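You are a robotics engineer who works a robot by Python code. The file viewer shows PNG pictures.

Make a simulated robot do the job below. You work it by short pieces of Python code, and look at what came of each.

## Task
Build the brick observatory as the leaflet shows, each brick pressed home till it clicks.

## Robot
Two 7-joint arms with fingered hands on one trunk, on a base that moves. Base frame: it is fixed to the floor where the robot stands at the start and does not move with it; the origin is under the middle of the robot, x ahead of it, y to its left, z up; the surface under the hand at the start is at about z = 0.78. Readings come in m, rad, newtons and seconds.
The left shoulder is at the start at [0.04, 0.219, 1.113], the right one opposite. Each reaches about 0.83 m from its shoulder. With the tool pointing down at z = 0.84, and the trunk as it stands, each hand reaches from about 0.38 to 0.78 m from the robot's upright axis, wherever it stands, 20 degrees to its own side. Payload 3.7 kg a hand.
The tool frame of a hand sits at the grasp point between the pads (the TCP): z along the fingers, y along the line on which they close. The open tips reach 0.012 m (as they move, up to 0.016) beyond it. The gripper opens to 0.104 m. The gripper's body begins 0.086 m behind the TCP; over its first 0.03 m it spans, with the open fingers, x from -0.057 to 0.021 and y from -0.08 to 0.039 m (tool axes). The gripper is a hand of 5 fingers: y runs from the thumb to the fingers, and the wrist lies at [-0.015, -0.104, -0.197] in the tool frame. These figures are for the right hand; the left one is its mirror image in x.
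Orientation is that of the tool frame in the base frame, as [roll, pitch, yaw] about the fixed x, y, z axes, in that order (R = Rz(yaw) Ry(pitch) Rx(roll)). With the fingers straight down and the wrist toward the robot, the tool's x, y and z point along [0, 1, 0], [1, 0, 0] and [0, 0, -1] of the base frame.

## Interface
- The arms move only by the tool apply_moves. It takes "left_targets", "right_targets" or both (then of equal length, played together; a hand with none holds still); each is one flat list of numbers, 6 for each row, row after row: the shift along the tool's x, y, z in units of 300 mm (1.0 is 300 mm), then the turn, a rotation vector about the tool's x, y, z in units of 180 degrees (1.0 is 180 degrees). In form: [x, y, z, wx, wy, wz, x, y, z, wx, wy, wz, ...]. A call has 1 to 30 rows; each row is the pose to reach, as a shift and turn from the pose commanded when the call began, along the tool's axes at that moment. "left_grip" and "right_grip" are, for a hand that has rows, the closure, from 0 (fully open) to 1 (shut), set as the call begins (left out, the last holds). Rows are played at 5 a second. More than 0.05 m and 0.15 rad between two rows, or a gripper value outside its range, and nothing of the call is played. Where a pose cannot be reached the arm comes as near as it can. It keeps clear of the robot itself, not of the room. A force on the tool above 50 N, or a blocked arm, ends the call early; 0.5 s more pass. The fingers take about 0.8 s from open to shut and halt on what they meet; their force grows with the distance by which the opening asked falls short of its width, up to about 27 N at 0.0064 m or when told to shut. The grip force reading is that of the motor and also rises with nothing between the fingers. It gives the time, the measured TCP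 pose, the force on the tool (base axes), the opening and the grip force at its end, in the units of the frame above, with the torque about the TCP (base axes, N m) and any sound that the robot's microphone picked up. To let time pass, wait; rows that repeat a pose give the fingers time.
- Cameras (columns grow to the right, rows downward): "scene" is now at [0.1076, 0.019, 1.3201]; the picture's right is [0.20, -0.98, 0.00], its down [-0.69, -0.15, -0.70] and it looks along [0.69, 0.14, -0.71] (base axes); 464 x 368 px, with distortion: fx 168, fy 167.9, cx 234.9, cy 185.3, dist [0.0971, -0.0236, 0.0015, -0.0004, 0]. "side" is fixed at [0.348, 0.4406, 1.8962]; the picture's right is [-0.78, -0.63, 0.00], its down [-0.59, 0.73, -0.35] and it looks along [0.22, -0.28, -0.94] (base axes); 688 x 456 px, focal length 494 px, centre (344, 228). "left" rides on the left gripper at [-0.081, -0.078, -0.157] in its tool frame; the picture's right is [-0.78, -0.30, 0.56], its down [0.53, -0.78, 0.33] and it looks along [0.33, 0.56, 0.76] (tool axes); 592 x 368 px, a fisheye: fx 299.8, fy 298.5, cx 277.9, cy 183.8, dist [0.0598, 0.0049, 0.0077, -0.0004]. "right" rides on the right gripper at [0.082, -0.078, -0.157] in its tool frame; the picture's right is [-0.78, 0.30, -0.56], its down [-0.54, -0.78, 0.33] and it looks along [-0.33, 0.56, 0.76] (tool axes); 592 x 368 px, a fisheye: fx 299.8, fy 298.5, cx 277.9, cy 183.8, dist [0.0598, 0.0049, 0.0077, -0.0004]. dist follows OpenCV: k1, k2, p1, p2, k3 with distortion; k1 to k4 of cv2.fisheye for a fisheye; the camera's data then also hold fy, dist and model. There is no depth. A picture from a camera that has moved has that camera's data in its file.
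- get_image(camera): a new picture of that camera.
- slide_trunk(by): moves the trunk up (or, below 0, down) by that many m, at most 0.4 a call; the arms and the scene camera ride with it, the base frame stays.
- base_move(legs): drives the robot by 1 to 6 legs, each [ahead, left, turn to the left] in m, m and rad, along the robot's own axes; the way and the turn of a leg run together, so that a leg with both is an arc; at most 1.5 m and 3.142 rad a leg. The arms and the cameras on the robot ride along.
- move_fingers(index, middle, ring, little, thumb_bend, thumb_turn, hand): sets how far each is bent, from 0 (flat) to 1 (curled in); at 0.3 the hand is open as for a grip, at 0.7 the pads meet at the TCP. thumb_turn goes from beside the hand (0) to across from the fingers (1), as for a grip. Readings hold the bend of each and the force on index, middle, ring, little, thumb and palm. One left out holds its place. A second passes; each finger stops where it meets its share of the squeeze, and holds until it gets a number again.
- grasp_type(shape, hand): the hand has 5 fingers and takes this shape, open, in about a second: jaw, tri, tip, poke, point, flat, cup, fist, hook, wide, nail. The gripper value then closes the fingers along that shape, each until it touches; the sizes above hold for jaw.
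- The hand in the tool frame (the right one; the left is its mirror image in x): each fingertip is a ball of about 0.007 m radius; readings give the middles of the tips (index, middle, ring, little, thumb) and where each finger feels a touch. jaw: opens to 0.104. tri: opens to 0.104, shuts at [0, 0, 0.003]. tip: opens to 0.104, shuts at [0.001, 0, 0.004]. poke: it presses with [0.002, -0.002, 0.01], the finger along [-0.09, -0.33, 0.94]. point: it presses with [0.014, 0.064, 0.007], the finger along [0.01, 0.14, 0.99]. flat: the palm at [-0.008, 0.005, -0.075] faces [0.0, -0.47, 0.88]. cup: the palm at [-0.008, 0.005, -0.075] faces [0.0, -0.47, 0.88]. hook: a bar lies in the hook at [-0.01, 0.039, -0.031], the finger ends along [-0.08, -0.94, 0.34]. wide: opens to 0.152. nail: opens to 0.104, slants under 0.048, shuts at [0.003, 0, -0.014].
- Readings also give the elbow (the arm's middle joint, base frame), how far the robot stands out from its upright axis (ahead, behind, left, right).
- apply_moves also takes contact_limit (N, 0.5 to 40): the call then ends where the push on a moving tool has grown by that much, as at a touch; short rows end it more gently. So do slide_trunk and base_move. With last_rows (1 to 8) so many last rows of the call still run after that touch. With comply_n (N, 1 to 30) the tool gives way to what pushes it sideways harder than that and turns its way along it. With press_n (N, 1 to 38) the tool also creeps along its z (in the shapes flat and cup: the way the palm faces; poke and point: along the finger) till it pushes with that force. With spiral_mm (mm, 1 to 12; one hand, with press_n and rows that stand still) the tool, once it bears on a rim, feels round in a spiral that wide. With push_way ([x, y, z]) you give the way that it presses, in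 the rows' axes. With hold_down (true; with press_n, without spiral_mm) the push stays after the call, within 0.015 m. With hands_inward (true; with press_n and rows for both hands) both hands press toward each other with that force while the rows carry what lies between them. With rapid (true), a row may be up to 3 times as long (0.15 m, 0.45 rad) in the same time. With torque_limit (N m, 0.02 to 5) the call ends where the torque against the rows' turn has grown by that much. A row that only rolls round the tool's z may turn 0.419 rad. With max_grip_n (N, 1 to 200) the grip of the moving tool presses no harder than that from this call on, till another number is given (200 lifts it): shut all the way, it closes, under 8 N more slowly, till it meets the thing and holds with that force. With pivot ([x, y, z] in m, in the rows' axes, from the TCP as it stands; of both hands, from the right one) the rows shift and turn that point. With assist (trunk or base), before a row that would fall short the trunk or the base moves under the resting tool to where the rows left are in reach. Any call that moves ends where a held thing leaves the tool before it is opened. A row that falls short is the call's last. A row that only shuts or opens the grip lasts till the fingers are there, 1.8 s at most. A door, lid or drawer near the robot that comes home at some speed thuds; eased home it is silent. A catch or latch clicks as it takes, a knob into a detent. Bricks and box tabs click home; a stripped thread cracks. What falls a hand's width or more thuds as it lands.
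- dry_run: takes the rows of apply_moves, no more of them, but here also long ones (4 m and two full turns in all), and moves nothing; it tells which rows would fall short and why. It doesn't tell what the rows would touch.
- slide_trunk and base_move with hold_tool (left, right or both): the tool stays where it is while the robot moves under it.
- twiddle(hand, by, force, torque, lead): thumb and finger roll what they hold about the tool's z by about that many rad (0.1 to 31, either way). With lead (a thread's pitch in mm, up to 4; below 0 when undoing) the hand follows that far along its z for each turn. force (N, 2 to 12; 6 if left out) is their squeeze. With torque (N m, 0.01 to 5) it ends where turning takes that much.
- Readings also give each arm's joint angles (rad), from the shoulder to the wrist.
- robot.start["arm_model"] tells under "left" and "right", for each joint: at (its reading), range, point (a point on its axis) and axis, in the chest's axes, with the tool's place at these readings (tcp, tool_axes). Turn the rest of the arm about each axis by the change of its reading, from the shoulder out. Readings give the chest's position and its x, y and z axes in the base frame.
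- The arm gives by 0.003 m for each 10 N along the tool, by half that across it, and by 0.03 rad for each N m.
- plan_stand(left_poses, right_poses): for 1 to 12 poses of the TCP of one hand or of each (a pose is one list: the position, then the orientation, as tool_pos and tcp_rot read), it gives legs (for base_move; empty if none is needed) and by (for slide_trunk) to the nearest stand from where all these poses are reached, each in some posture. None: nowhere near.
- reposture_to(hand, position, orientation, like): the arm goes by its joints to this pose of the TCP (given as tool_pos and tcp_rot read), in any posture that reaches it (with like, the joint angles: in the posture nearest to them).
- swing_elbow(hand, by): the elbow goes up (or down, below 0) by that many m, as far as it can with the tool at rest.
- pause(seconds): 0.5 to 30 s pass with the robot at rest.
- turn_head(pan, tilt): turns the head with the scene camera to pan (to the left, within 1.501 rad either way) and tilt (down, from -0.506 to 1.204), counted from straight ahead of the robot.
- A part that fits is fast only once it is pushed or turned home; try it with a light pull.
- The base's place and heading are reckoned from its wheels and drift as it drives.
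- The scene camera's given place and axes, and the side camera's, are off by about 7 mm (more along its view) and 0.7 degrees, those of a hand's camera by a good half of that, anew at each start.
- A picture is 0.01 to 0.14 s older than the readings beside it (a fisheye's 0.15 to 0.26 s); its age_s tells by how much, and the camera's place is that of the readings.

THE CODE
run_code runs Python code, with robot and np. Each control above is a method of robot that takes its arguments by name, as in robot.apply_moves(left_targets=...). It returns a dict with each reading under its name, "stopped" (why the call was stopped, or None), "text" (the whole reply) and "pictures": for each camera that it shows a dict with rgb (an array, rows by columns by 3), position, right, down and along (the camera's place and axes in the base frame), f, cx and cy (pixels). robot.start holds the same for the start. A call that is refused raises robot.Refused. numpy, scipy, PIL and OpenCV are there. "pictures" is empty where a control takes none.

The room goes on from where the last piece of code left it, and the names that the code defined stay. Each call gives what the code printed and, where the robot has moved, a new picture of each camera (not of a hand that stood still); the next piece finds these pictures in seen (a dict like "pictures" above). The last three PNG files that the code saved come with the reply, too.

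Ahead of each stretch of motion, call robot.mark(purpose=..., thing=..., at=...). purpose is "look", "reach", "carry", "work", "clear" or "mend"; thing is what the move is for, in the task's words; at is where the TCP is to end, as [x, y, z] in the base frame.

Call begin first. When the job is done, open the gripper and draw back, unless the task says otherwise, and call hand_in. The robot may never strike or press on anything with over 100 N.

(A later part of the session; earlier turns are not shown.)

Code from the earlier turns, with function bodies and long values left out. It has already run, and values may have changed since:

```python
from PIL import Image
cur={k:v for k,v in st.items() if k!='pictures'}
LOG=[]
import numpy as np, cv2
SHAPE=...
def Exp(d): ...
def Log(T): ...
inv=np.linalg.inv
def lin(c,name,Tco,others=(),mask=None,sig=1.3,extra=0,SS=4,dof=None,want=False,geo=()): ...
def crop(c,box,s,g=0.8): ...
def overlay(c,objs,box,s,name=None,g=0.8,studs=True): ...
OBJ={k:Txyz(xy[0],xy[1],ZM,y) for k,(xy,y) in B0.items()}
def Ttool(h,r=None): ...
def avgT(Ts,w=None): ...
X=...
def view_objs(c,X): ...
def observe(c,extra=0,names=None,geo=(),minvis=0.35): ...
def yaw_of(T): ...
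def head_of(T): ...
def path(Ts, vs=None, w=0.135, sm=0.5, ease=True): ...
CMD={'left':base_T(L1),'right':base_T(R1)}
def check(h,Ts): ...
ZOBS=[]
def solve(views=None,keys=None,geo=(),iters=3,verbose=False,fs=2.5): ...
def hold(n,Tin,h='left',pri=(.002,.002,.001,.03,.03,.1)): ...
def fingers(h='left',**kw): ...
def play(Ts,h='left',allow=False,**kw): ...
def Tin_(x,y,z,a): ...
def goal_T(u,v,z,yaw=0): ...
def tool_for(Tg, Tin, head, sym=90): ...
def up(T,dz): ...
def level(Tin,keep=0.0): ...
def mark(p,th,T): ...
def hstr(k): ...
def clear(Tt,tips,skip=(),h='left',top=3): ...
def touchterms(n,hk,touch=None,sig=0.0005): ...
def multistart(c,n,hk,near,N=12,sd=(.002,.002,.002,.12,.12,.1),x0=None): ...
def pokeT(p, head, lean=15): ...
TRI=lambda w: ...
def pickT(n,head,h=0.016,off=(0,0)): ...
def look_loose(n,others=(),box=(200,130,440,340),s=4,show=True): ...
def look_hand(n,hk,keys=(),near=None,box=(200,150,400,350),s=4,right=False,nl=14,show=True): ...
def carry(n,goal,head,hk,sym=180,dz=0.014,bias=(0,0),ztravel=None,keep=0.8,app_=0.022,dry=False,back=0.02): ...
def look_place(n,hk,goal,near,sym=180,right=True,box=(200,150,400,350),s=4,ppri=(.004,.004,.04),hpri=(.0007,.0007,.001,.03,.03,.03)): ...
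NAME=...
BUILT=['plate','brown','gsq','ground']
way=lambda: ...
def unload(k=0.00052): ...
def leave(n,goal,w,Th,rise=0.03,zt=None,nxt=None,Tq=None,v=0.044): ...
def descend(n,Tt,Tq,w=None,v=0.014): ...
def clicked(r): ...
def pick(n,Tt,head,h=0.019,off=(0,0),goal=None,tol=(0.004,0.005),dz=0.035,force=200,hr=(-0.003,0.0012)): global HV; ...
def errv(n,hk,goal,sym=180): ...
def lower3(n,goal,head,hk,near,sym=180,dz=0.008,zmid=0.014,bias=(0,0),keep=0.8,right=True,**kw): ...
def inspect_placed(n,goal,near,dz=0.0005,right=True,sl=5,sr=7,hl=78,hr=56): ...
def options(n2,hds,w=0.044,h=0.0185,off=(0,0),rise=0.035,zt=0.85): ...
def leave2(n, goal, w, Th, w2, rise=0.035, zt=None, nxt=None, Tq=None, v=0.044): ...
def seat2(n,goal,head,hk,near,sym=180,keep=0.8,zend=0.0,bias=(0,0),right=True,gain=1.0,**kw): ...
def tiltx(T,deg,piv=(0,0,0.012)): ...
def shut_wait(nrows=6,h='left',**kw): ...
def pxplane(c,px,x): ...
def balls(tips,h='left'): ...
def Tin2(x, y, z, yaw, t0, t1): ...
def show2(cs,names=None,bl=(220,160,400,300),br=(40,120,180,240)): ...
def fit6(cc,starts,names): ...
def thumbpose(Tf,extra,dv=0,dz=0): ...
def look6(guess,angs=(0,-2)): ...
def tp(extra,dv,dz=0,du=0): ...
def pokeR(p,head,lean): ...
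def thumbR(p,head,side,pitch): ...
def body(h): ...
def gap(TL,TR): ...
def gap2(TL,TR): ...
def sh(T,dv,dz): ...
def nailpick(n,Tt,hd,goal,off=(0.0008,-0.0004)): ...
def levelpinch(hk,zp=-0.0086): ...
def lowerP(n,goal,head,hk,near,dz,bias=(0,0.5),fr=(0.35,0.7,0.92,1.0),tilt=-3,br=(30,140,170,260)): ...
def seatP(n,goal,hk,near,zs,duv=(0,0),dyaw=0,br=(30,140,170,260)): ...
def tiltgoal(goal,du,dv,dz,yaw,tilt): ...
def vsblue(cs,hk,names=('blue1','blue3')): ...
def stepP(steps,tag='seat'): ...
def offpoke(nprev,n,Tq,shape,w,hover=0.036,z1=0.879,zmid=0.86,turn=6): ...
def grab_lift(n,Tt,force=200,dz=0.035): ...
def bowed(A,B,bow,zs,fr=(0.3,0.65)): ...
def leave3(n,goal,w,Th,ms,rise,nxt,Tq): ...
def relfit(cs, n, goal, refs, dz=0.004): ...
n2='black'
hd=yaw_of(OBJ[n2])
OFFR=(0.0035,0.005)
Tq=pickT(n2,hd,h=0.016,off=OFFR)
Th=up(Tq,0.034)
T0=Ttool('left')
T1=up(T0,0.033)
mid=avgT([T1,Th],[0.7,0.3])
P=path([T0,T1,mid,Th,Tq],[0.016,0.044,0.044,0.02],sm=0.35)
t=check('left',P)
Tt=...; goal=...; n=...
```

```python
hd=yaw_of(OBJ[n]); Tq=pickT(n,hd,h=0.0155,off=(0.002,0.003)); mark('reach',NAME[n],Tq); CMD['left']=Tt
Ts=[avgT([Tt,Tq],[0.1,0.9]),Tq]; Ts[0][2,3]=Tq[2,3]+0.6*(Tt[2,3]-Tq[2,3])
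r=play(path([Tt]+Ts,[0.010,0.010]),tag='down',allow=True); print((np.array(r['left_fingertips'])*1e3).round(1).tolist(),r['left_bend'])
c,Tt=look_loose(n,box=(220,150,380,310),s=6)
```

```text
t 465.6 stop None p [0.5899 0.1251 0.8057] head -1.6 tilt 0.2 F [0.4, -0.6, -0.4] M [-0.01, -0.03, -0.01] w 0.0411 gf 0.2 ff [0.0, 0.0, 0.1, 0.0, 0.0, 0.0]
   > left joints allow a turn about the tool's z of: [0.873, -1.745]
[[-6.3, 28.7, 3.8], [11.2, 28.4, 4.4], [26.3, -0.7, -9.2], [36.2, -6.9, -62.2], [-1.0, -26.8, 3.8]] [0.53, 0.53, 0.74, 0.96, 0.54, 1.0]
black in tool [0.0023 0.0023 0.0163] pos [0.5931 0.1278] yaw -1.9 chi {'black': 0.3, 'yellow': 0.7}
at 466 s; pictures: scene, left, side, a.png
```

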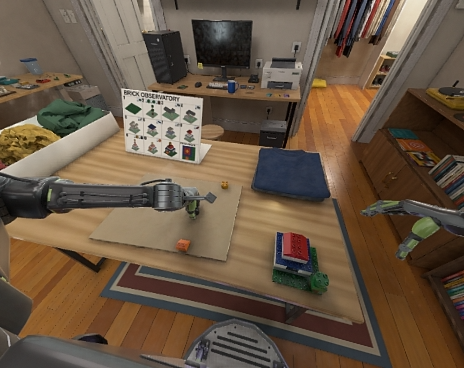

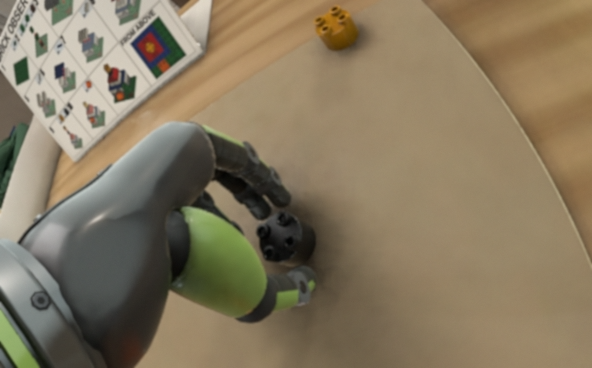

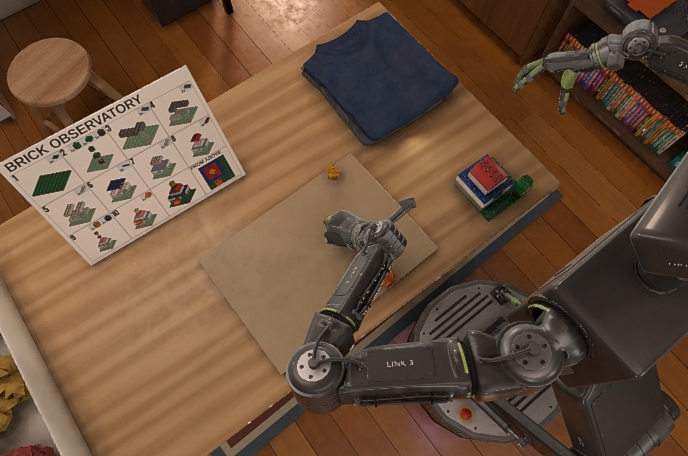

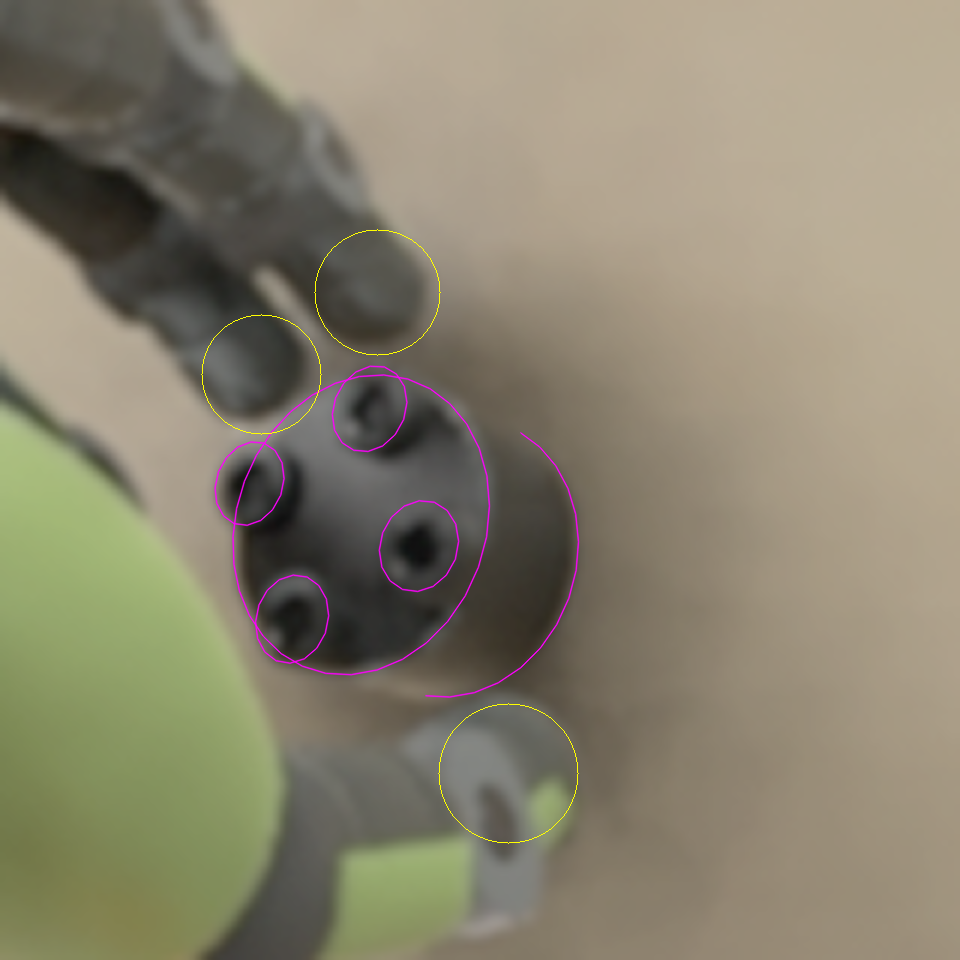

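```python
import inspect
for i,(tag,d) in enumerate(LOG[:150]):
    if d.get('left_shape')=='fingers' or tag in('fingers',):
        print(i,tag,d['time'],np.round(d['left_tool_pos'],4),d.get('left_bend'),d.get('left_finger forces'),d.get('left_wrist_force'),d.get('heard'))
print(cur['left_fingertips'],cur['left_bend'])
c,Tt=look_loose('black')
```

```text
20 fingers 29.5 [0.6933 0.0848 0.8018] [0.56, 0.9, 0.94, 0.96, 0.53, 1.0] [0.0, 0.1, 0.1, 0.0, 0.1, 0.0] [0.2, 0.4, 0.3] None
21 up 31.2 [0.6748 0.0887 0.8347] [0.56, 0.8, 0.85, 0.95, 0.54, 1.0] [0.0, 0.0, 0.0, 0.1, 0.1, 0.0] [0.0, -0.3, -0.9] None
22 fingers 32.5 [0.6748 0.0886 0.8348] [0.56, 0.74, 0.81, 0.95, 0.54, 1.0] [0.1, 0.0, 0.0, 0.0, 0.0, 0.1] [-0.2, 0.2, 0.5] None
23  34.0 [0.6762 0.0877 0.8308] [0.56, 0.58, 0.73, 0.95, 0.54, 1.0] [0.0, 0.1, 0.0, 0.0, 0.1, 0.1] [1.1, -0.4, 0.2] None
24  36.3 [0.6749 0.0872 0.8034] [0.56, 0.55, 0.65, 0.95, 0.54, 1.0] [0.0, 0.1, 0.0, 0.1, 0.0, 0.0] [-0.5, 0.3, 0.0] None
25 fingers 37.2 [0.6748 0.0874 0.8042] [0.63, 0.59, 0.69, 0.95, 0.61, 1.0] [0.1, 0.0, 0.0, 0.0, 0.0, 0.1] [-0.3, 0.2, 2.2] None
26 lift 38.8 [0.6745 0.0872 0.8186] [0.63, 0.59, 0.69, 0.95, 0.61, 1.0] [0.1, 0.0, 0.1, 0.0, 0.0, 0.1] [0.1, 0.1, 0.7] None
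27 fingers 39.8 [0.6745 0.0874 0.8182] [0.59, 0.57, 0.67, 0.95, 0.55, 1.0] [0.0, 0.1, 0.0, 0.0, 0.0, 0.0] [-0.1, 0.1, -0.4] None
28  41.3 [0.6781 0.0841 0.8018] [0.59, 0.57, 0.67, 0.95, 0.55, 1.0] [0.0, 0.1, 0.2, 0.0, 0.0, 0.0] [-0.8, 0.1, 0.3] None
29 fingers 42.6 [0.6786 0.0841 0.802 ] [0.63, 0.6, 0.7, 0.95, 0.64, 1.0] [0.0, 0.0, 0.1, 0.0, 0.0, 0.0] [-0.9, -0.4, 4.4] None
30  43.4 [0.6786 0.084  0.8025] [0.67, 0.61, 0.69, 0.95, 0.64, 1.0] [0.1, 0.1, 0.0, 0.1, 0.0, 0.0] [-0.4, 0.1, 4.1] None
31 lift 44.9 [0.6797 0.084  0.8147] [0.68, 0.64, 0.7, 0.95, 0.7, 1.0] [0.2, 1.5, 2.0, 0.0, 3.7, 0.1] [-0.5, 0.0, -0.8] None
32 carry 48.9 [ 0.3364 -0.2263  0.8322] [0.68, 0.64, 0.7, 0.95, 0.7, 1.0] [0.1, 1.6, 2.2, 0.0, 3.7, 0.0] [-0.3, 0.9, 0.1] None
33 lower 50.1 [ 0.3343 -0.2273  0.8047] [0.68, 0.64, 0.7, 0.95, 0.7, 1.0] [0.1, 1.6, 3.0, 0.0, 4.1, 0.0] [0.4, -0.3, 1.3] None
34 seat 51.6 [ 0.3331 -0.2251  0.801 ] [0.68, 0.64, 0.7, 0.95, 0.7, 1.0] [0.1, 1.8, 1.9, 0.0, 4.2, 0.0] [0.1, 0.6, 2.7] None
35 fingers 52.9 [ 0.3332 -0.2254  0.798 ] [0.63, 0.55, 0.64, 0.95, 0.54, 1.0] [0.0, 0.0, 0.0, 0.0, 0.2, 0.0] [0.5, 0.6, -1.2] None
36 rise 54.7 [ 0.3471 -0.2237  0.8401] [0.6, 0.55, 0.64, 0.95, 0.55, 1.0] [0.0, 0.1, 0.1, 0.0, 0.1, 0.0] [0.2, -0.1, 0.7] None
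53 fingers 84.6 [ 0.3624 -0.2184  0.8659] [0.58, 0.56, 0.82, 0.96, 0.53, 1.0] [0.1, 0.0, 0.0, 0.1, 0.0, 0.0] [-0.1, -0.1, -0.8] None
54 hover 88.0 [ 0.6753 -0.0311  0.8413] [0.58, 0.56, 0.66, 0.96, 0.53, 1.0] [0.0, 0.1, 0.0, 0.0, 0.0, 0.1] [0.3, -0.4, -0.2] None
55 down 89.7 [ 0.6764 -0.0304  0.8053] [0.58, 0.56, 0.66, 0.96, 0.53, 1.0] [0.0, 0.1, 0.0, 0.1, 0.1, 0.0] [-0.3, -0.3, 0.4] None
56 fingers 90.9 [ 0.6768 -0.0312  0.8059] [0.66, 0.61, 0.69, 0.96, 0.63, 1.0] [0.1, 0.1, 0.0, 0.0, 0.0, 0.1] [0.6, 0.1, 2.8] None
57 lift 93.1 [ 0.6756 -0.0306  0.8377] [0.66, 0.63, 0.7, 0.96, 0.64, 1.0] [0.0, 0.1, 0.0, 0.1, 0.1, 0.1] [0.1, 0.1, 0.3] None
58 fingers 94.3 [ 0.6756 -0.0307  0.8377] [0.59, 0.56, 0.66, 0.96, 0.56, 1.0] [0.0, 0.0, 0.0, 0.0, 0.1, 0.1] [0.4, 0.2, 0.6] None
59 down 96.1 [ 0.6809 -0.0265  0.8014] [0.58, 0.56, 0.66, 0.96, 0.54, 1.0] [0.0, 0.1, 0.0, 0.1, 0.1, 0.0] [-1.2, -0.6, 0.0] None
60 fingers 97.4 [ 0.682  -0.0291  0.8031] [0.65, 0.61, 0.69, 0.96, 0.69, 1.0] [0.0, 0.0, 0.0, 0.0, 0.0, 0.0] [-0.4, -0.5, 3.8] None
61 squeeze 99.0 [ 0.6819 -0.0272  0.8054] [0.65, 0.63, 0.7, 0.96, 0.68, 1.0] [0.0, 0.0, 0.2, 0.0, 0.0, 0.1] [0.1, 0.1, 0.1] None
62 rise 100.5 [ 0.6926 -0.0105  0.8446] [0.65, 0.63, 0.7, 0.96, 0.68, 1.0] [0.1, 0.0, 0.0, 0.0, 0.0, 0.0] [0.1, 0.1, 0.1] None
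63 fingers 101.5 [ 0.6922 -0.0101  0.8444] [0.53, 0.53, 0.7, 0.96, 0.58, 1.0] [0.0, 0.1, 0.0, 0.0, 0.0, 0.0] [-0.5, 0.4, 0.0] None
64 hover 102.7 [ 0.7036 -0.0128  0.8274] [0.53, 0.53, 0.7, 0.96, 0.58, 1.0] [0.0, 0.0, 0.1, 0.0, 0.0, 0.0] [0.1, -0.4, -0.1] None
65 down 104.0 [ 0.7033 -0.0103  0.8009] [0.53, 0.53, 0.7, 0.96, 0.58, 1.0] [0.1, 0.0, 0.0, 0.1, 0.1, 0.0] [-0.1, -0.2, 0.7] None
66 fingers 105.3 [ 0.703  -0.0104  0.8014] [0.6, 0.58, 0.7, 0.96, 0.68, 1.0] [0.1, 1.2, 0.2, 0.0, 1.3, 0.0] [0.1, 0.3, 0.3] None
67 lift 107.0 [ 0.7023 -0.0139  0.8357] [0.61, 0.58, 0.67, 0.96, 0.7, 1.0] [0.1, 1.3, 2.6, 0.0, 2.9, 0.0] [-0.9, -0.8, 0.5] None
68 carry 110.5 [ 0.3414 -0.2225  0.8582] [0.59, 0.57, 0.69, 0.96, 0.68, 1.0] [2.0, 3.2, 3.3, 0.1, 6.2, 0.1] [-0.2, 0.3, -0.8] None
69 lower 112.0 [ 0.342  -0.2199  0.8433] [0.6, 0.57, 0.68, 0.96, 0.68, 1.0] [1.6, 2.4, 3.8, 0.1, 5.8, 0.0] [0.0, -0.1, -0.2] None
70 seat 113.3 [ 0.3445 -0.2197  0.8408] [0.61, 0.58, 0.67, 0.96, 0.68, 1.0] [4.4, 5.3, 6.4, 0.0, 8.1, 0.0] [0.5, -0.6, 4.4] None
71 nudge 114.4 [ 0.3441 -0.22    0.8404] [0.59, 0.6, 0.71, 0.96, 0.67, 1.0] [0.6, 8.0, 7.3, 0.0, 9.3, 0.1] [1.3, -1.4, 5.9] None
72 nudge 115.7 [ 0.3438 -0.2201  0.8368] [0.6, 0.57, 0.65, 0.96, 0.67, 1.0] [0.9, 1.7, 3.6, 0.0, 6.7, 0.0] [-0.3, 1.6, 3.9] None
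73 fingers 117.0 [ 0.3429 -0.2195  0.8346] [0.54, 0.52, 0.6, 0.96, 0.61, 1.0] [0.0, 0.0, 0.0, 0.0, 0.1, 0.0] [0.3, 0.3, -0.6] None
74 rise 118.6 [ 0.3545 -0.2247  0.8717] [0.54, 0.52, 0.6, 0.96, 0.61, 1.0] [0.1, 0.1, 0.0, 0.1, 0.1, 0.1] [-0.9, 0.1, -1.1] None
89 fingers 140.4 [ 0.3403 -0.2309  0.8625] [0.62, 0.83, 0.86, 0.96, 0.95, 1.0] [0.0, 0.1, 0.1, 0.0, 0.0, 0.2] [-0.6, -0.5, -0.7] None
90 rise 141.5 [ 0.3387 -0.2331  0.871 ] [0.53, 0.71, 0.8, 0.96, 0.58, 1.0] [0.1, 0.0, 0.0, 0.0, 0.1, 0.0] [0.8, 0.4, -0.7] None
91 fingers 142.8 [ 0.3388 -0.2331  0.871 ] [0.53, 0.53, 0.73, 0.96, 0.57, 1.0] [0.0, 0.0, 0.0, 0.0, 0.1, 0.1] [-0.8, -0.4, 0.5] None
92 down 144.1 [ 0.3424 -0.2337  0.8393] [0.53, 0.53, 0.69, 0.96, 0.57, 1.0] [0.0, 0.0, 0.0, 0.0, 0.0, 0.0] [-0.2, 0.6, 0.8] None
93 fingers 145.2 [ 0.3401 -0.2336  0.841 ] [0.58, 0.56, 0.7, 0.96, 0.68, 1.0] [8.0, 9.0, 0.3, 0.0, 17.0, 0.0] [-1.9, 0.4, 2.7] None
94 pull 146.1 [ 0.3425 -0.2331  0.8447] [0.58, 0.57, 0.7, 0.96, 0.69, 1.0] [8.1, 9.3, 0.6, 0.0, 16.5, 0.1] [0.4, -0.6, 0.0] None
95 set back 146.9 [ 0.3406 -0.2338  0.841 ] [0.58, 0.56, 0.7, 0.96, 0.69, 1.0] [8.3, 9.6, 0.5, 0.0, 17.3, 0.1] [-0.2, -0.3, 2.0] None
96 fingers 147.8 [ 0.3422 -0.232   0.8413] [0.52, 0.51, 0.57, 0.96, 0.52, 1.0] [0.1, 0.0, 0.0, 0.0, 0.1, 0.0] [-0.3, 0.3, 0.0] None
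97 hover 150.9 [ 0.6252 -0.0195  0.8441] [0.52, 0.51, 0.57, 0.96, 0.56, 1.0] [0.1, 0.0, 0.1, 0.0, 0.0, 0.0] [-0.1, -0.8, -0.6] None
[[-0.0063, 0.0287, 0.0038], [0.0112, 0.0284, 0.0044], [0.0263, -0.0007, -0.0092], [0.0362, -0.0069, -0.0622], [-0.001, -0.0268, 0.0038]] [0.53, 0.53, 0.74, 0.96, 0.54, 1.0]
black in tool [0.0024 0.0023 0.0164] pos [0.5931 0.1279] yaw -1.9 chi {'black': 0.3, 'yellow': 0.6}
at 466 s; pictures: a.png
```

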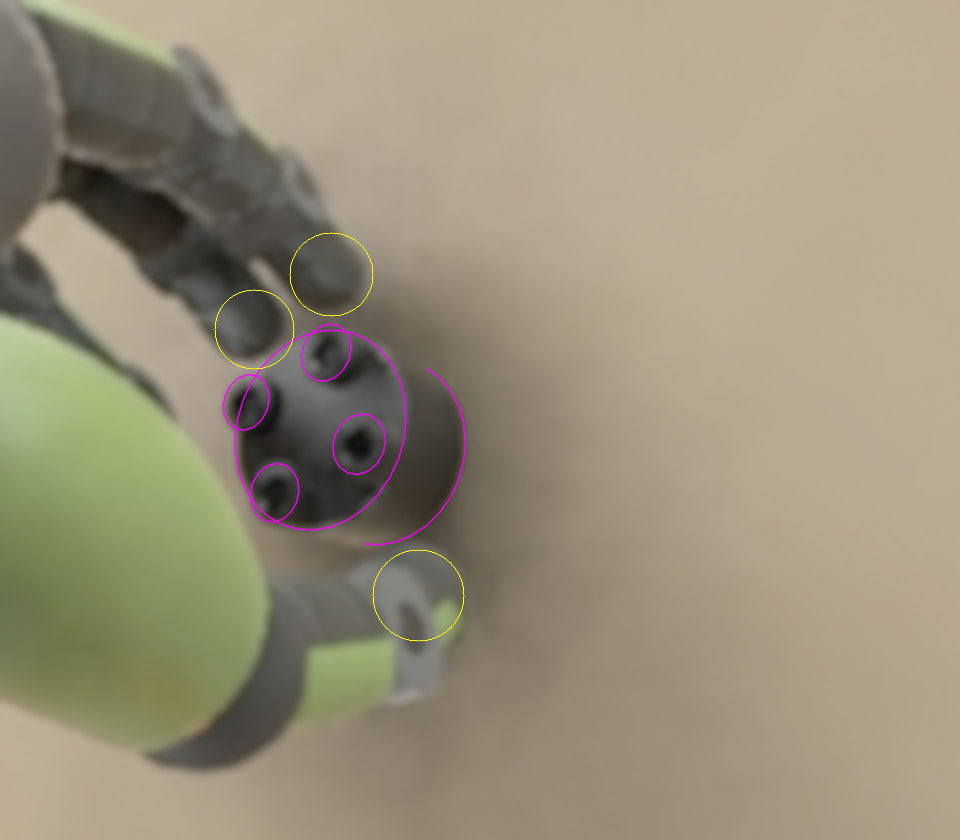

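```python
mark('carry',NAME[n],up(goal_T(*goal),0.016))
r=fingers(index=0.607,middle=0.595,ring=0.70,thumb_bend=0.68); print(r.get('left_touch'))
c,Tt=look_loose('black')
```

```text
t 466.7 stop None p [0.591  0.1262 0.8064] head -1.6 tilt 0.3 F [0.3, -0.2, 2.9] M [0.01, 0.03, 0.03] w 0.0241 gf 16.0 ff [7.6, 7.8, 0.0, 0.1, 15.8, 0.0]
   > left_mean force: [-0.38, -0.04, 0.95]
   > left_touch: [[-0.0037, 0.02, 0.0048], [0.0101, 0.0201, 0.0049], -, -, [-0.0009, -0.0107, 0.0052]]
   > right_mean force: [-0.22, 0.06, 0.12]
[[-6.6, 23.7, 4.9], [12.1, 23.6, 5.2], [27.1, 8.0, 0.1], [36.2, -6.9, -62.2], [-2.2, -14.5, 5.4]] [0.56, 0.57, 0.7, 0.96, 0.69, 1.0]
[[-0.0037, 0.02, 0.0048], [0.0101, 0.0201, 0.0049], None, None, [-0.0009, -0.0107, 0.0052]]
black in tool [0.0021 0.0028 0.0171] pos [0.5939 0.1275] yaw -0.1 chi {'black': 0.6, 'yellow': 0.3}
at 467 s; pictures: scene, left, side, a.png
```

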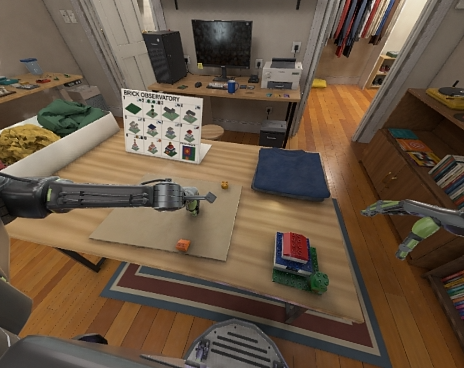

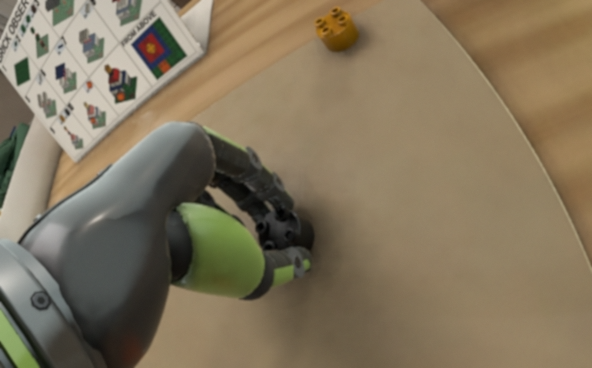

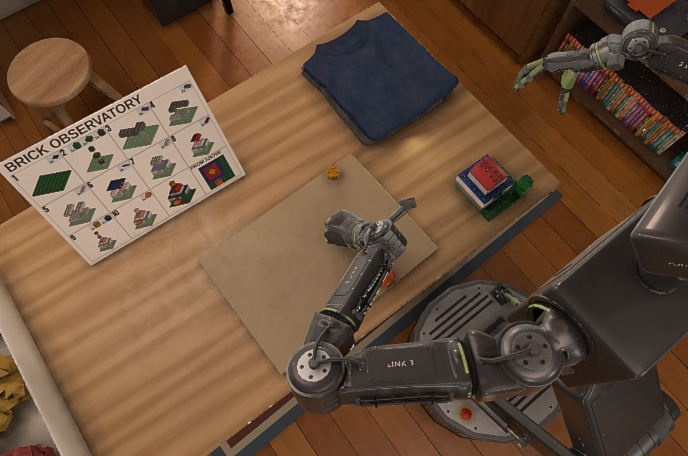

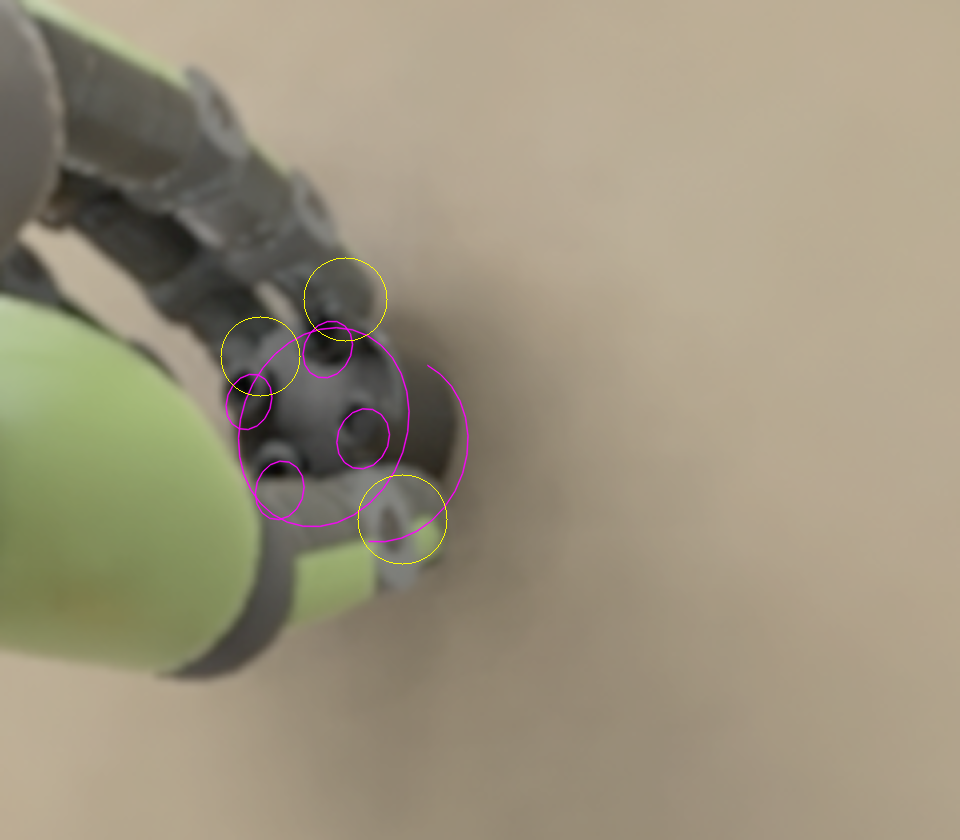

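```python
T0=Ttool('left'); CMD['left']=T0
T1=up(T0,0.045); T1[:2,3]+=[-0.004,-0.006]
r=play(path([T0,T1],[0.016]),tag='lift'); print(r.get('left_touch'))
HV=[]
hk=hold(n,Tin_(0.0032,0.0052,0.0171,yaw_of(inv(Tt)@OBJ[n])),pri=(.0015,.0015,.001,.05,.05,.1))
cs=look_hand(n,hk,near=[n],box=(220,170,360,310),s=6)
```

```text
t 468.8 stop None p [0.5877 0.122  0.851 ] head -1.6 tilt 0.2 F [0.5, 0.4, 0.9] M [0.01, 0.01, -0.01] w 0.0237 gf 15.5 ff [8.0, 7.4, 0.1, 0.1, 15.9, 0.0]
   > left_touch: [[-0.0039, 0.0208, 0.0045], [0.0109, 0.0207, 0.0051], -, -, [0.0038, -0.0087, 0.0029]]
   > left joints allow a turn about the tool's z of: [4.014, -1.571]
[[-0.0039, 0.0208, 0.0045], [0.0109, 0.0207, 0.0051], None, None, [0.0038, -0.0087, 0.0029]]
in hand [ 5.6  6.4 17. ] yaw 89.7 tilt [-1.9  2.2] sd [0.4 0.4 0.6] chi {'black': 0.6}
at 469 s; pictures: scene, left, side, a.png
```

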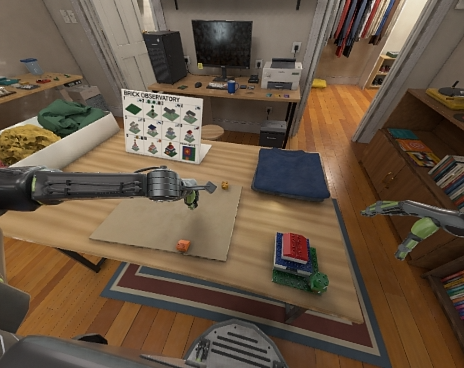

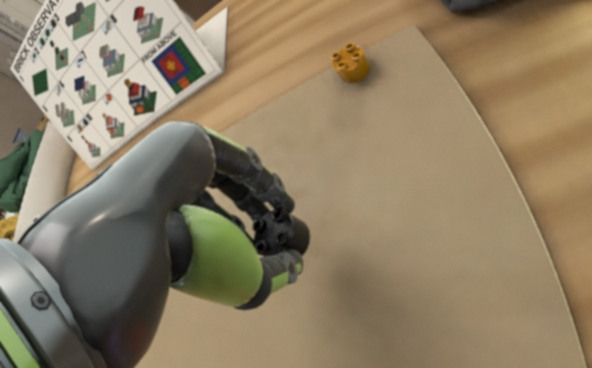

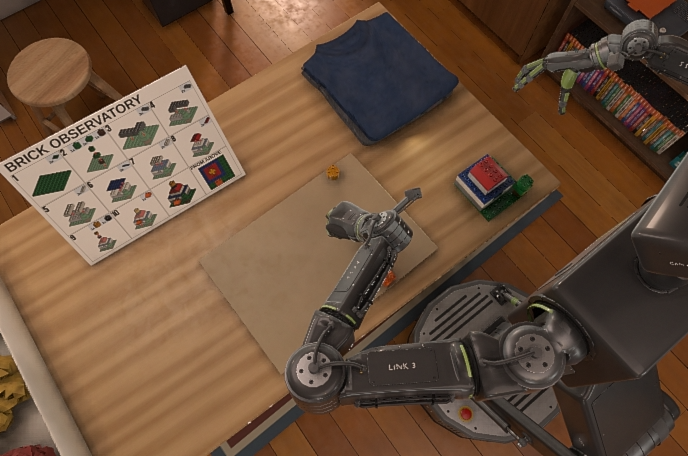

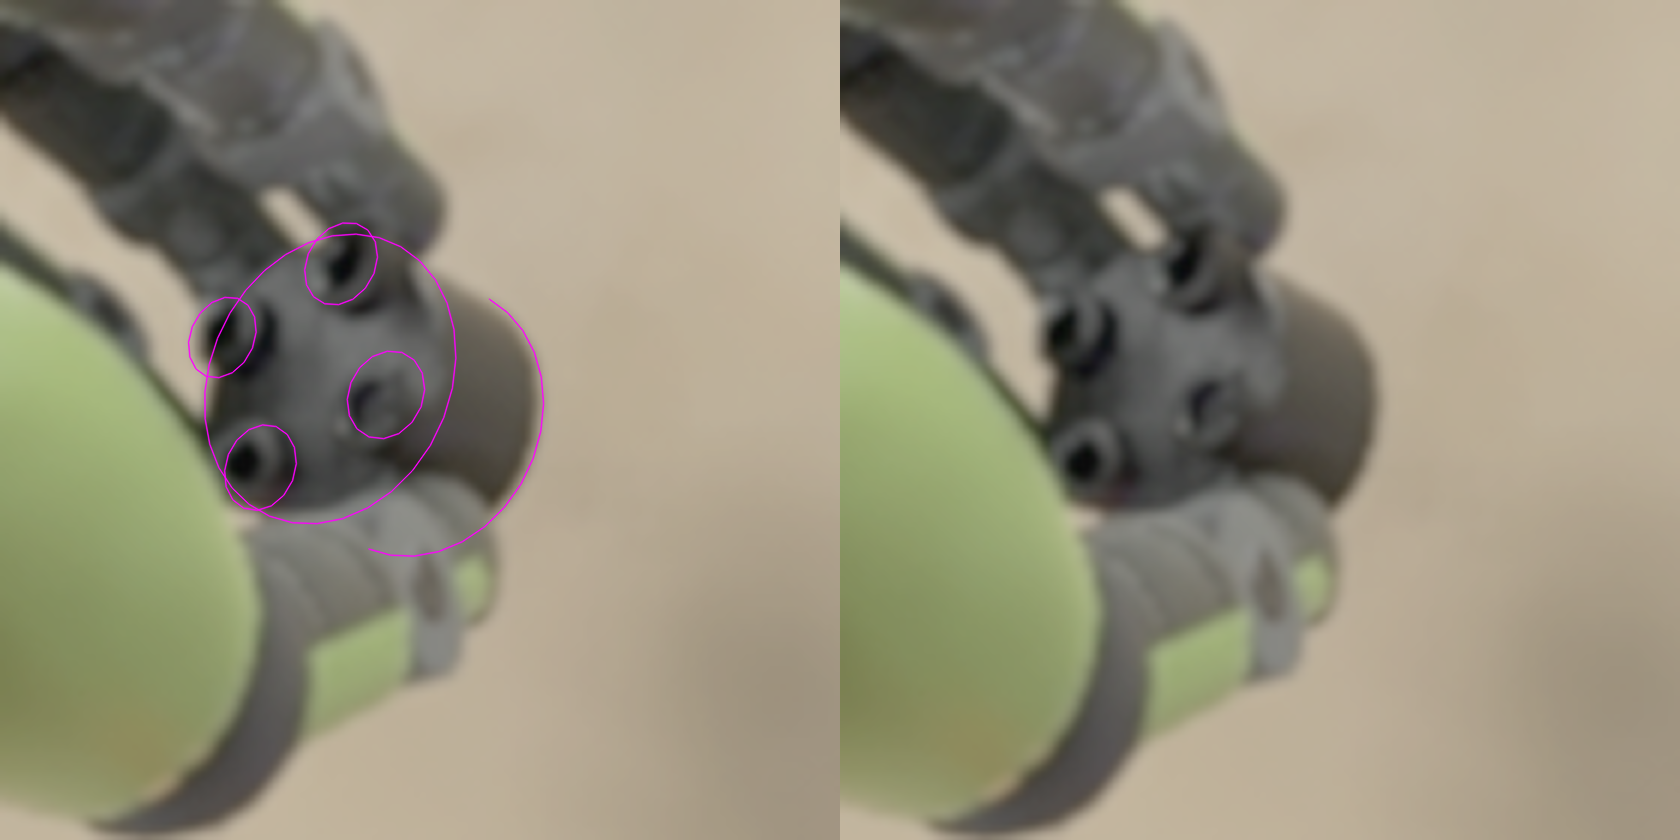

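```python
print(BUILT,[ (m,SHAPE[m]) for m in BUILT[-2:]])
for m in BUILT[-2:]: print(m,(inv(OBJ['plate'])@OBJ[m])[:3,3]*1e3,yaw_of(inv(OBJ['plate'])@OBJ[m]))
Tg=goal_T(*goal)
for hd in (-15,-105,75):
    Tq=tool_for(Tg,level(Exp(X[hk]),0.8),hd,90); print(hd,head_of(Tq),Tq[:3,3],clear(Tq,cur['left_fingertips'],skip=(n,),top=4))
print(cur['left_fingertips'])
ZOBS.clear(); touchterms(n,hk,sig=0.0008); multistart(cs[0],n,hk,[n],N=10,sd=(.001,.001,.001,.05,.05,.08)); ZOBS.clear()
c=cs[0]; box=(220,170,360,310)
a=overlay(c,[o for o in view_objs(c,X) if o[0]==n],box,6,g=0.55); Image.fromarray(np.hstack([a,crop(c,box,6,0.45)])).save('a.png')
```

```text
['plate', 'brown', 'gsq', 'ground', 'greyR', 'greyM', 'greyL', 'greyFL', 'w6F', 'w6N', 'blue1', 'blue3', 'blue2', 'w4F', 'w4N', 'red1', 'red2'] [('red1', ('slope', 4, 2, 'hb')), ('red2', ('slope', 4, 2, 'hb'))]
red1 [-32.      16.      68.8435] -89.99999999999999
red2 [-0.     16.     68.8435] 89.99999999999999
-15 -15.217288479598047 [ 0.4127 -0.193   0.887 ] [(-0.6, 'red1', [13, 26, 6]), (0.5, 'red2', [3, -14, 4]), (18.6, 'w4F', [13, 26, 6]), (19.6, 'w4N', [3, -14, 4])]
-105 -105.21728847959804 [ 0.4176 -0.1817  0.887 ] [(-0.6, 'red2', [13, 26, 6]), (0.4, 'red1', [3, -14, 4]), (18.6, 'w4N', [13, 26, 6]), (19.6, 'w4F', [3, -14, 4])]
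75 74.78271152040196 [ 0.424  -0.1979  0.887 ] [(-0.6, 'red1', [13, 26, 6]), (0.4, 'red2', [3, -14, 4]), (18.6, 'w4F', [13, 26, 6]), (19.6, 'w4N', [3, -14, 4])]
[[-0.0066, 0.0237, 0.0049], [0.0133, 0.0261, 0.0063], [0.0271, 0.008, 0.0001], [0.0362, -0.0069, -0.0622], [0.0029, -0.0138, 0.0037]]
0.798 in hand [ 5.3  5.4 16.8] yaw 91.9 tilt [2.7 5.6] sd [0.4 0.4 0.6]
0.812 in hand [ 5.4  5.6 17.1] yaw 90.8 tilt [3.7 4.3] sd [0.4 0.4 0.6]
0.840 in hand [ 5.   5.2 16.5] yaw 91.3 tilt [5.  6.7] sd [0.4 0.4 0.6]
0.878 in hand [ 5.9  6.4 18. ] yaw 89.9 tilt [ 2. -1.] sd [0.4 0.4 0.6]
at 469 s; pictures: a.png
```

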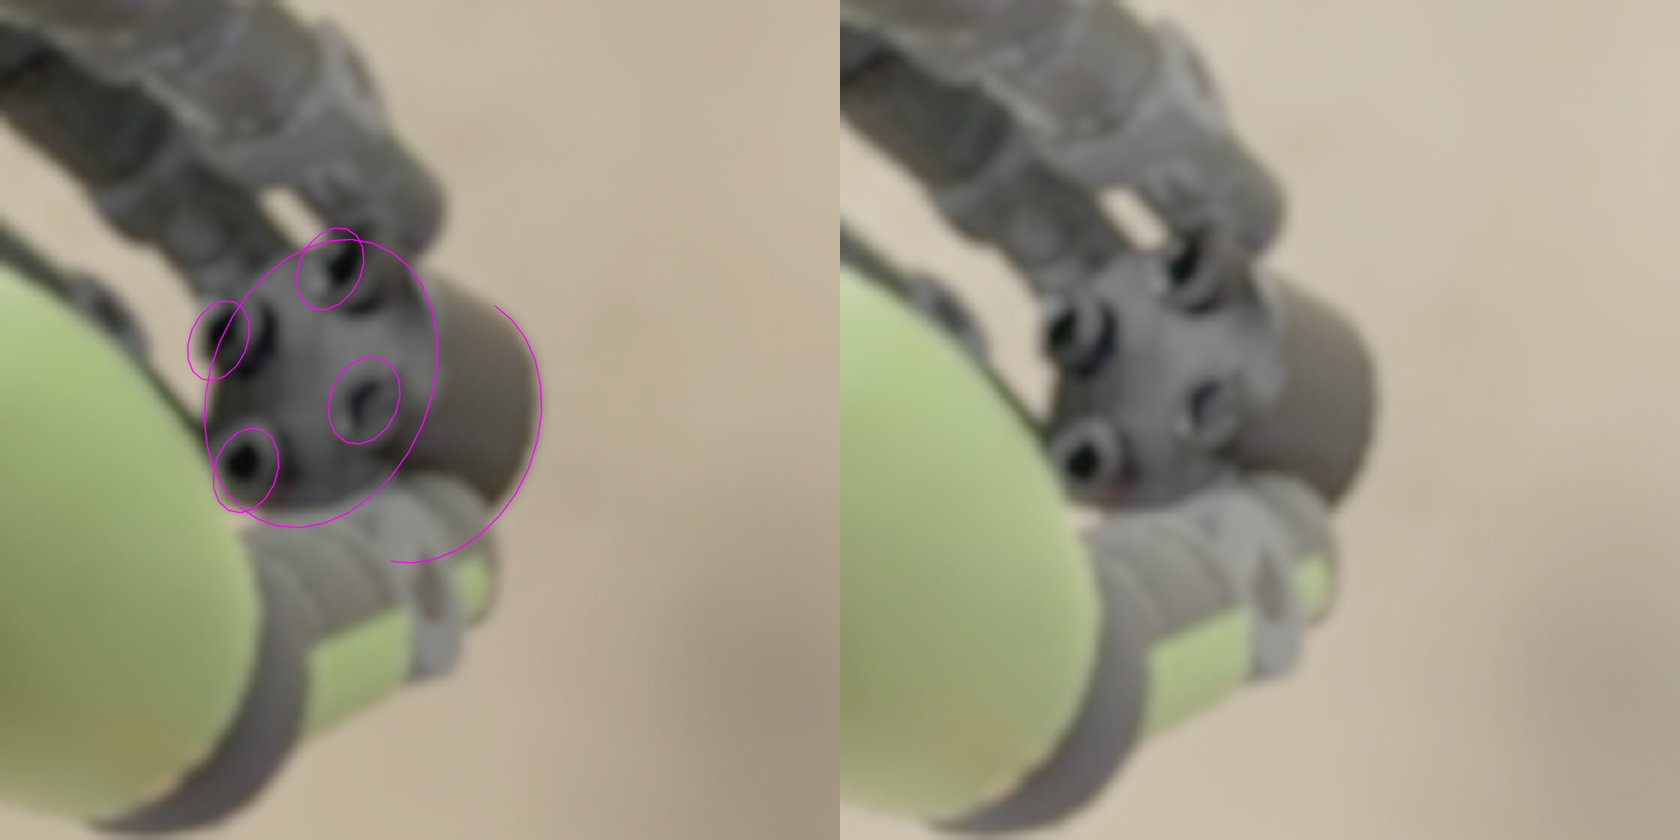

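```python
X[hk][:]=Log(Tin2(5.3,5.8,17.0,90.8,1.5,2.5))
near=BUILT+[n]; head=-15
r=carry(n,goal,head,hk,sym=90,dz=0.016,keep=0.3,app_=0.016); print(r.get('left_touch'),r['left_fingertips'])
hk,cs=look_place(n,hk,goal,near,sym=90,hpri=(.001,.001,.001,.05,.05,.05),box=(200,150,400,350))
show2(cs,names=(n,'red1','red2'),bl=(220,160,400,320),br=(40,80,200,220))
```

```text
13 every row is in reach
t 472.0 stop None p [ 0.4129 -0.1973  0.9029] head -13.9 tilt 1.0 F [0.6, -0.5, 0.1] M [0.04, 0.02, -0.03] w 0.0237 gf 15.1 ff [8.0, 7.5, 0.1, 0.0, 15.5, 0.0]
   > left_touch: [[-0.0043, 0.0193, 0.0039], [0.0113, 0.0207, 0.0048], -, -, [0.0042, -0.009, 0.0029]]
   > left joints allow a turn about the tool's z of: [4.014, -1.222]
[[-0.0043, 0.0193, 0.0039], [0.0113, 0.0207, 0.0048], None, None, [0.0042, -0.009, 0.0029]] [[-0.0066, 0.0237, 0.0049], [0.0128, 0.0251, 0.0056], [0.0271, 0.008, 0.0001], [0.0362, -0.0069, -0.0622], [0.0029, -0.0138, 0.0037]]
in hand [ 4.4  6.2 16.7] yaw 93.5 tilt [3.8 3.7] sd [0.4 0.4 0.4] [ 0.4008 -0.2015 -1.8301] | du 3.7 dv 1.4 dz 15.6 mm, yaw -2.5, tilt (-3.2 2.8) chi {'greyFL': 0.5, 'w6F': 0.8, 'greyM': 0.7, 'red1': 0.8, 'red2': 0.9, 'gsq': 0.3, 'w4N': 0.6, 'w6N': 0.8, 'blue1': 0.8, 'blue2': 0.7, 'blue3': 0.7, 'w4F': 1.0, 'black': 0.4, 'ground': 0.7, 'greyR': 0.5, 'plate': 0.7}
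at 472 s; pictures: scene, left, side, a.png
```

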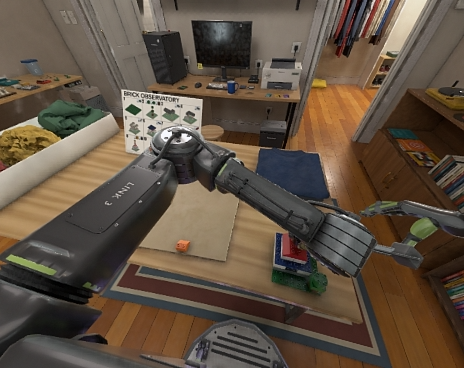

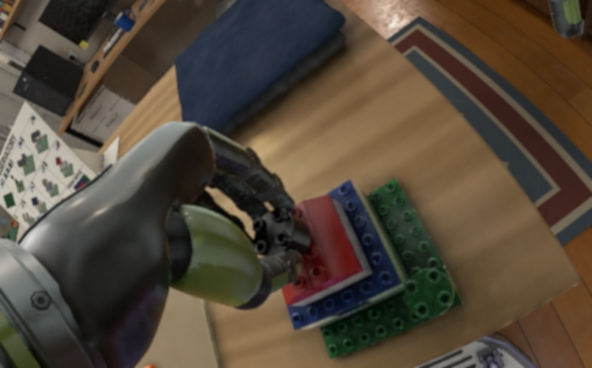

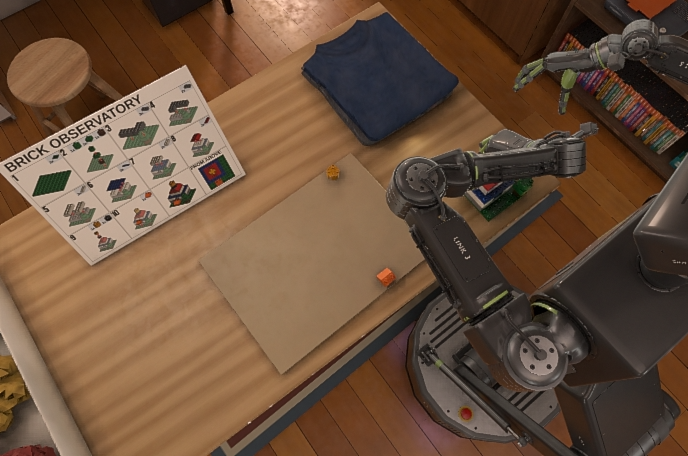

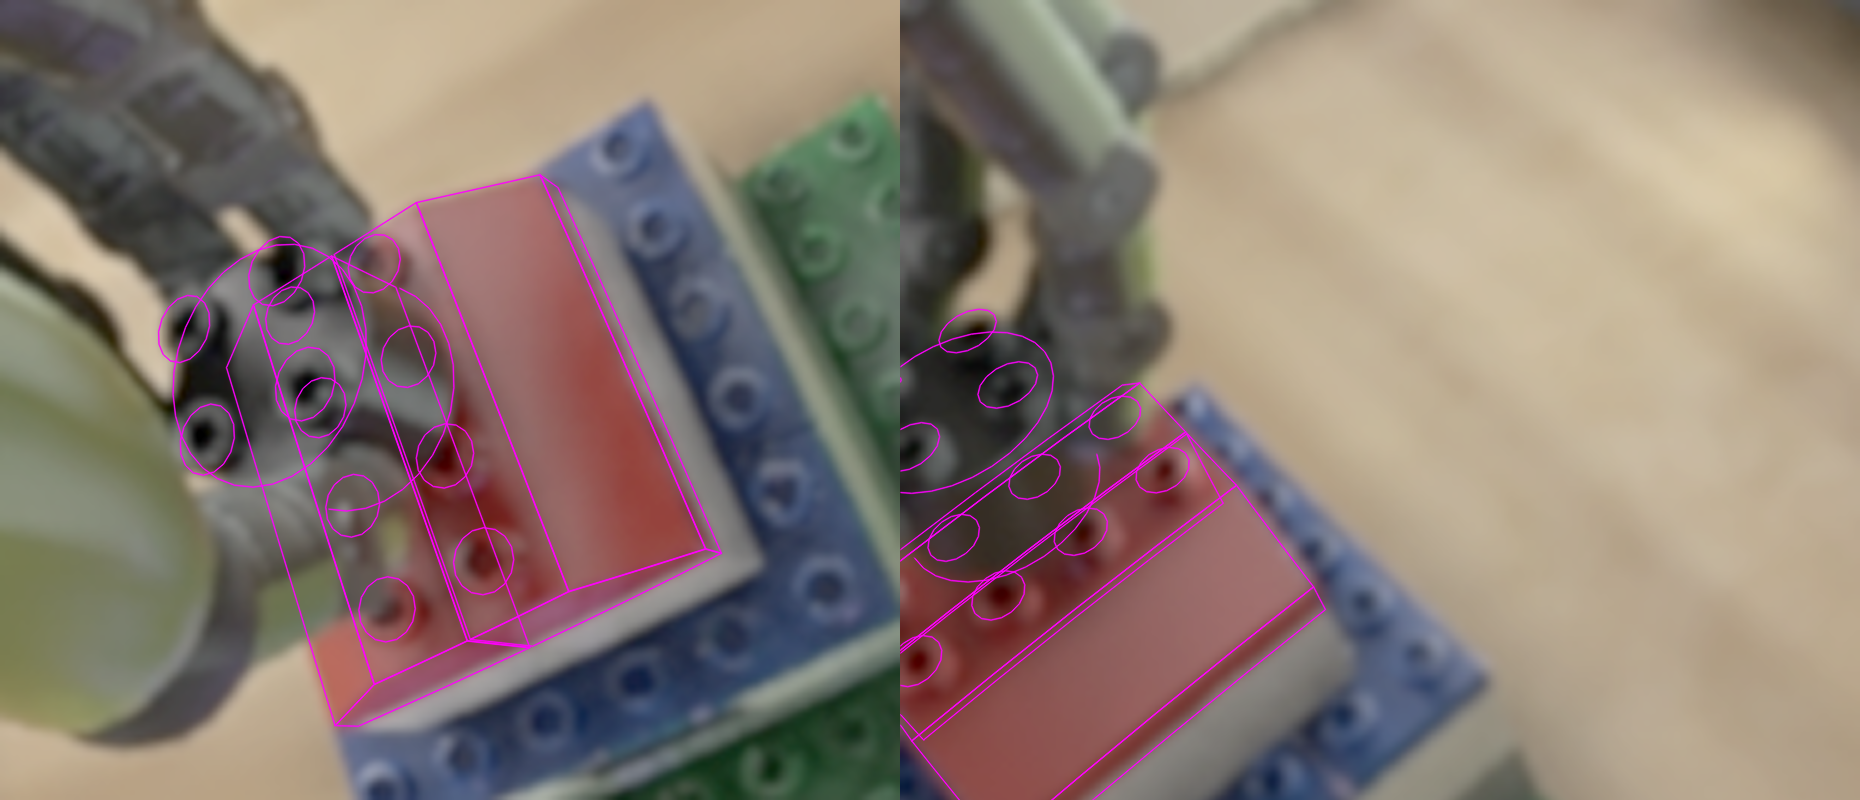

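```python
def showb(cs,bl=(235,190,335,290),br=(10,115,100,205),names=None,g=0.5):
    names=names or (n,)
    a=overlay(cs[0],[o for o in view_objs(cs[0],X) if o[0] in names],bl,8,g=g); b=overlay(cs[1],[o for o in view_objs(cs[1],X) if o[0] in names],br,9,g=g)
    a2=crop(cs[0],bl,8,g); b2=crop(cs[1],br,9,g); h_=min(len(a),len(b))
    Image.fromarray(np.vstack([np.hstack([a[:h_],b[:h_]]),np.hstack([a2[:h_],b2[:h_]])])).save('a.png')
def multi2(cs,n,hk,N=10,sd=(.001,.001,.001,.05,.05,.06),sig=0.0008):
    x0=X[hk].copy(); res=[]; rng=np.random.default_rng(0); ZOBS.clear(); touchterms(n,hk,sig=sig)
    for i in range(N):
        X[hk][:]=Log(Exp(x0)@Exp(rng.normal(size=6)*sd*(i>0)))
        for ex in (1.5,1,0.5,0,0,0):
            for c in cs: observe(c,ex,minvis=0.15,names=[n])
            solve(cs,[hk],iters=2)
        res.append((sum(c['obs'][n]['cost'] for c in cs if n in c['obs']),X[hk].copy()))
    ZOBS.clear(); res.sort(key=lambda t:t[0])
    for cst,x in res[:5]: X[hk][:]=x; print('%.3f'%cst,hstr(hk))
    X[hk][:]=res[0][1]
multi2(cs,n,hk); print(errv(n,hk,goal,90)); showb(cs)
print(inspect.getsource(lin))
```

```text
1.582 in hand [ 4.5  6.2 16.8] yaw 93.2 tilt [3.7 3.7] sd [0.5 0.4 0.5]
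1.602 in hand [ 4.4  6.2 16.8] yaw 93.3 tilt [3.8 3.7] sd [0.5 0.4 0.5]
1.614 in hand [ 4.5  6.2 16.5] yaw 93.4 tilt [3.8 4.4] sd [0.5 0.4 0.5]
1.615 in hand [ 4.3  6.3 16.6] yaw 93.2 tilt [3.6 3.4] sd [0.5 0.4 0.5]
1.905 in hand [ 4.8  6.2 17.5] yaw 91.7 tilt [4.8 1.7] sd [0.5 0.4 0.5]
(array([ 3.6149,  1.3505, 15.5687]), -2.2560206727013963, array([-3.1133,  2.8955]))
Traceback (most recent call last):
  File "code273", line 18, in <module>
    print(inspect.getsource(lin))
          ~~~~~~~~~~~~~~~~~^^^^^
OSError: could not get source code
at 472 s; pictures: a.png
```

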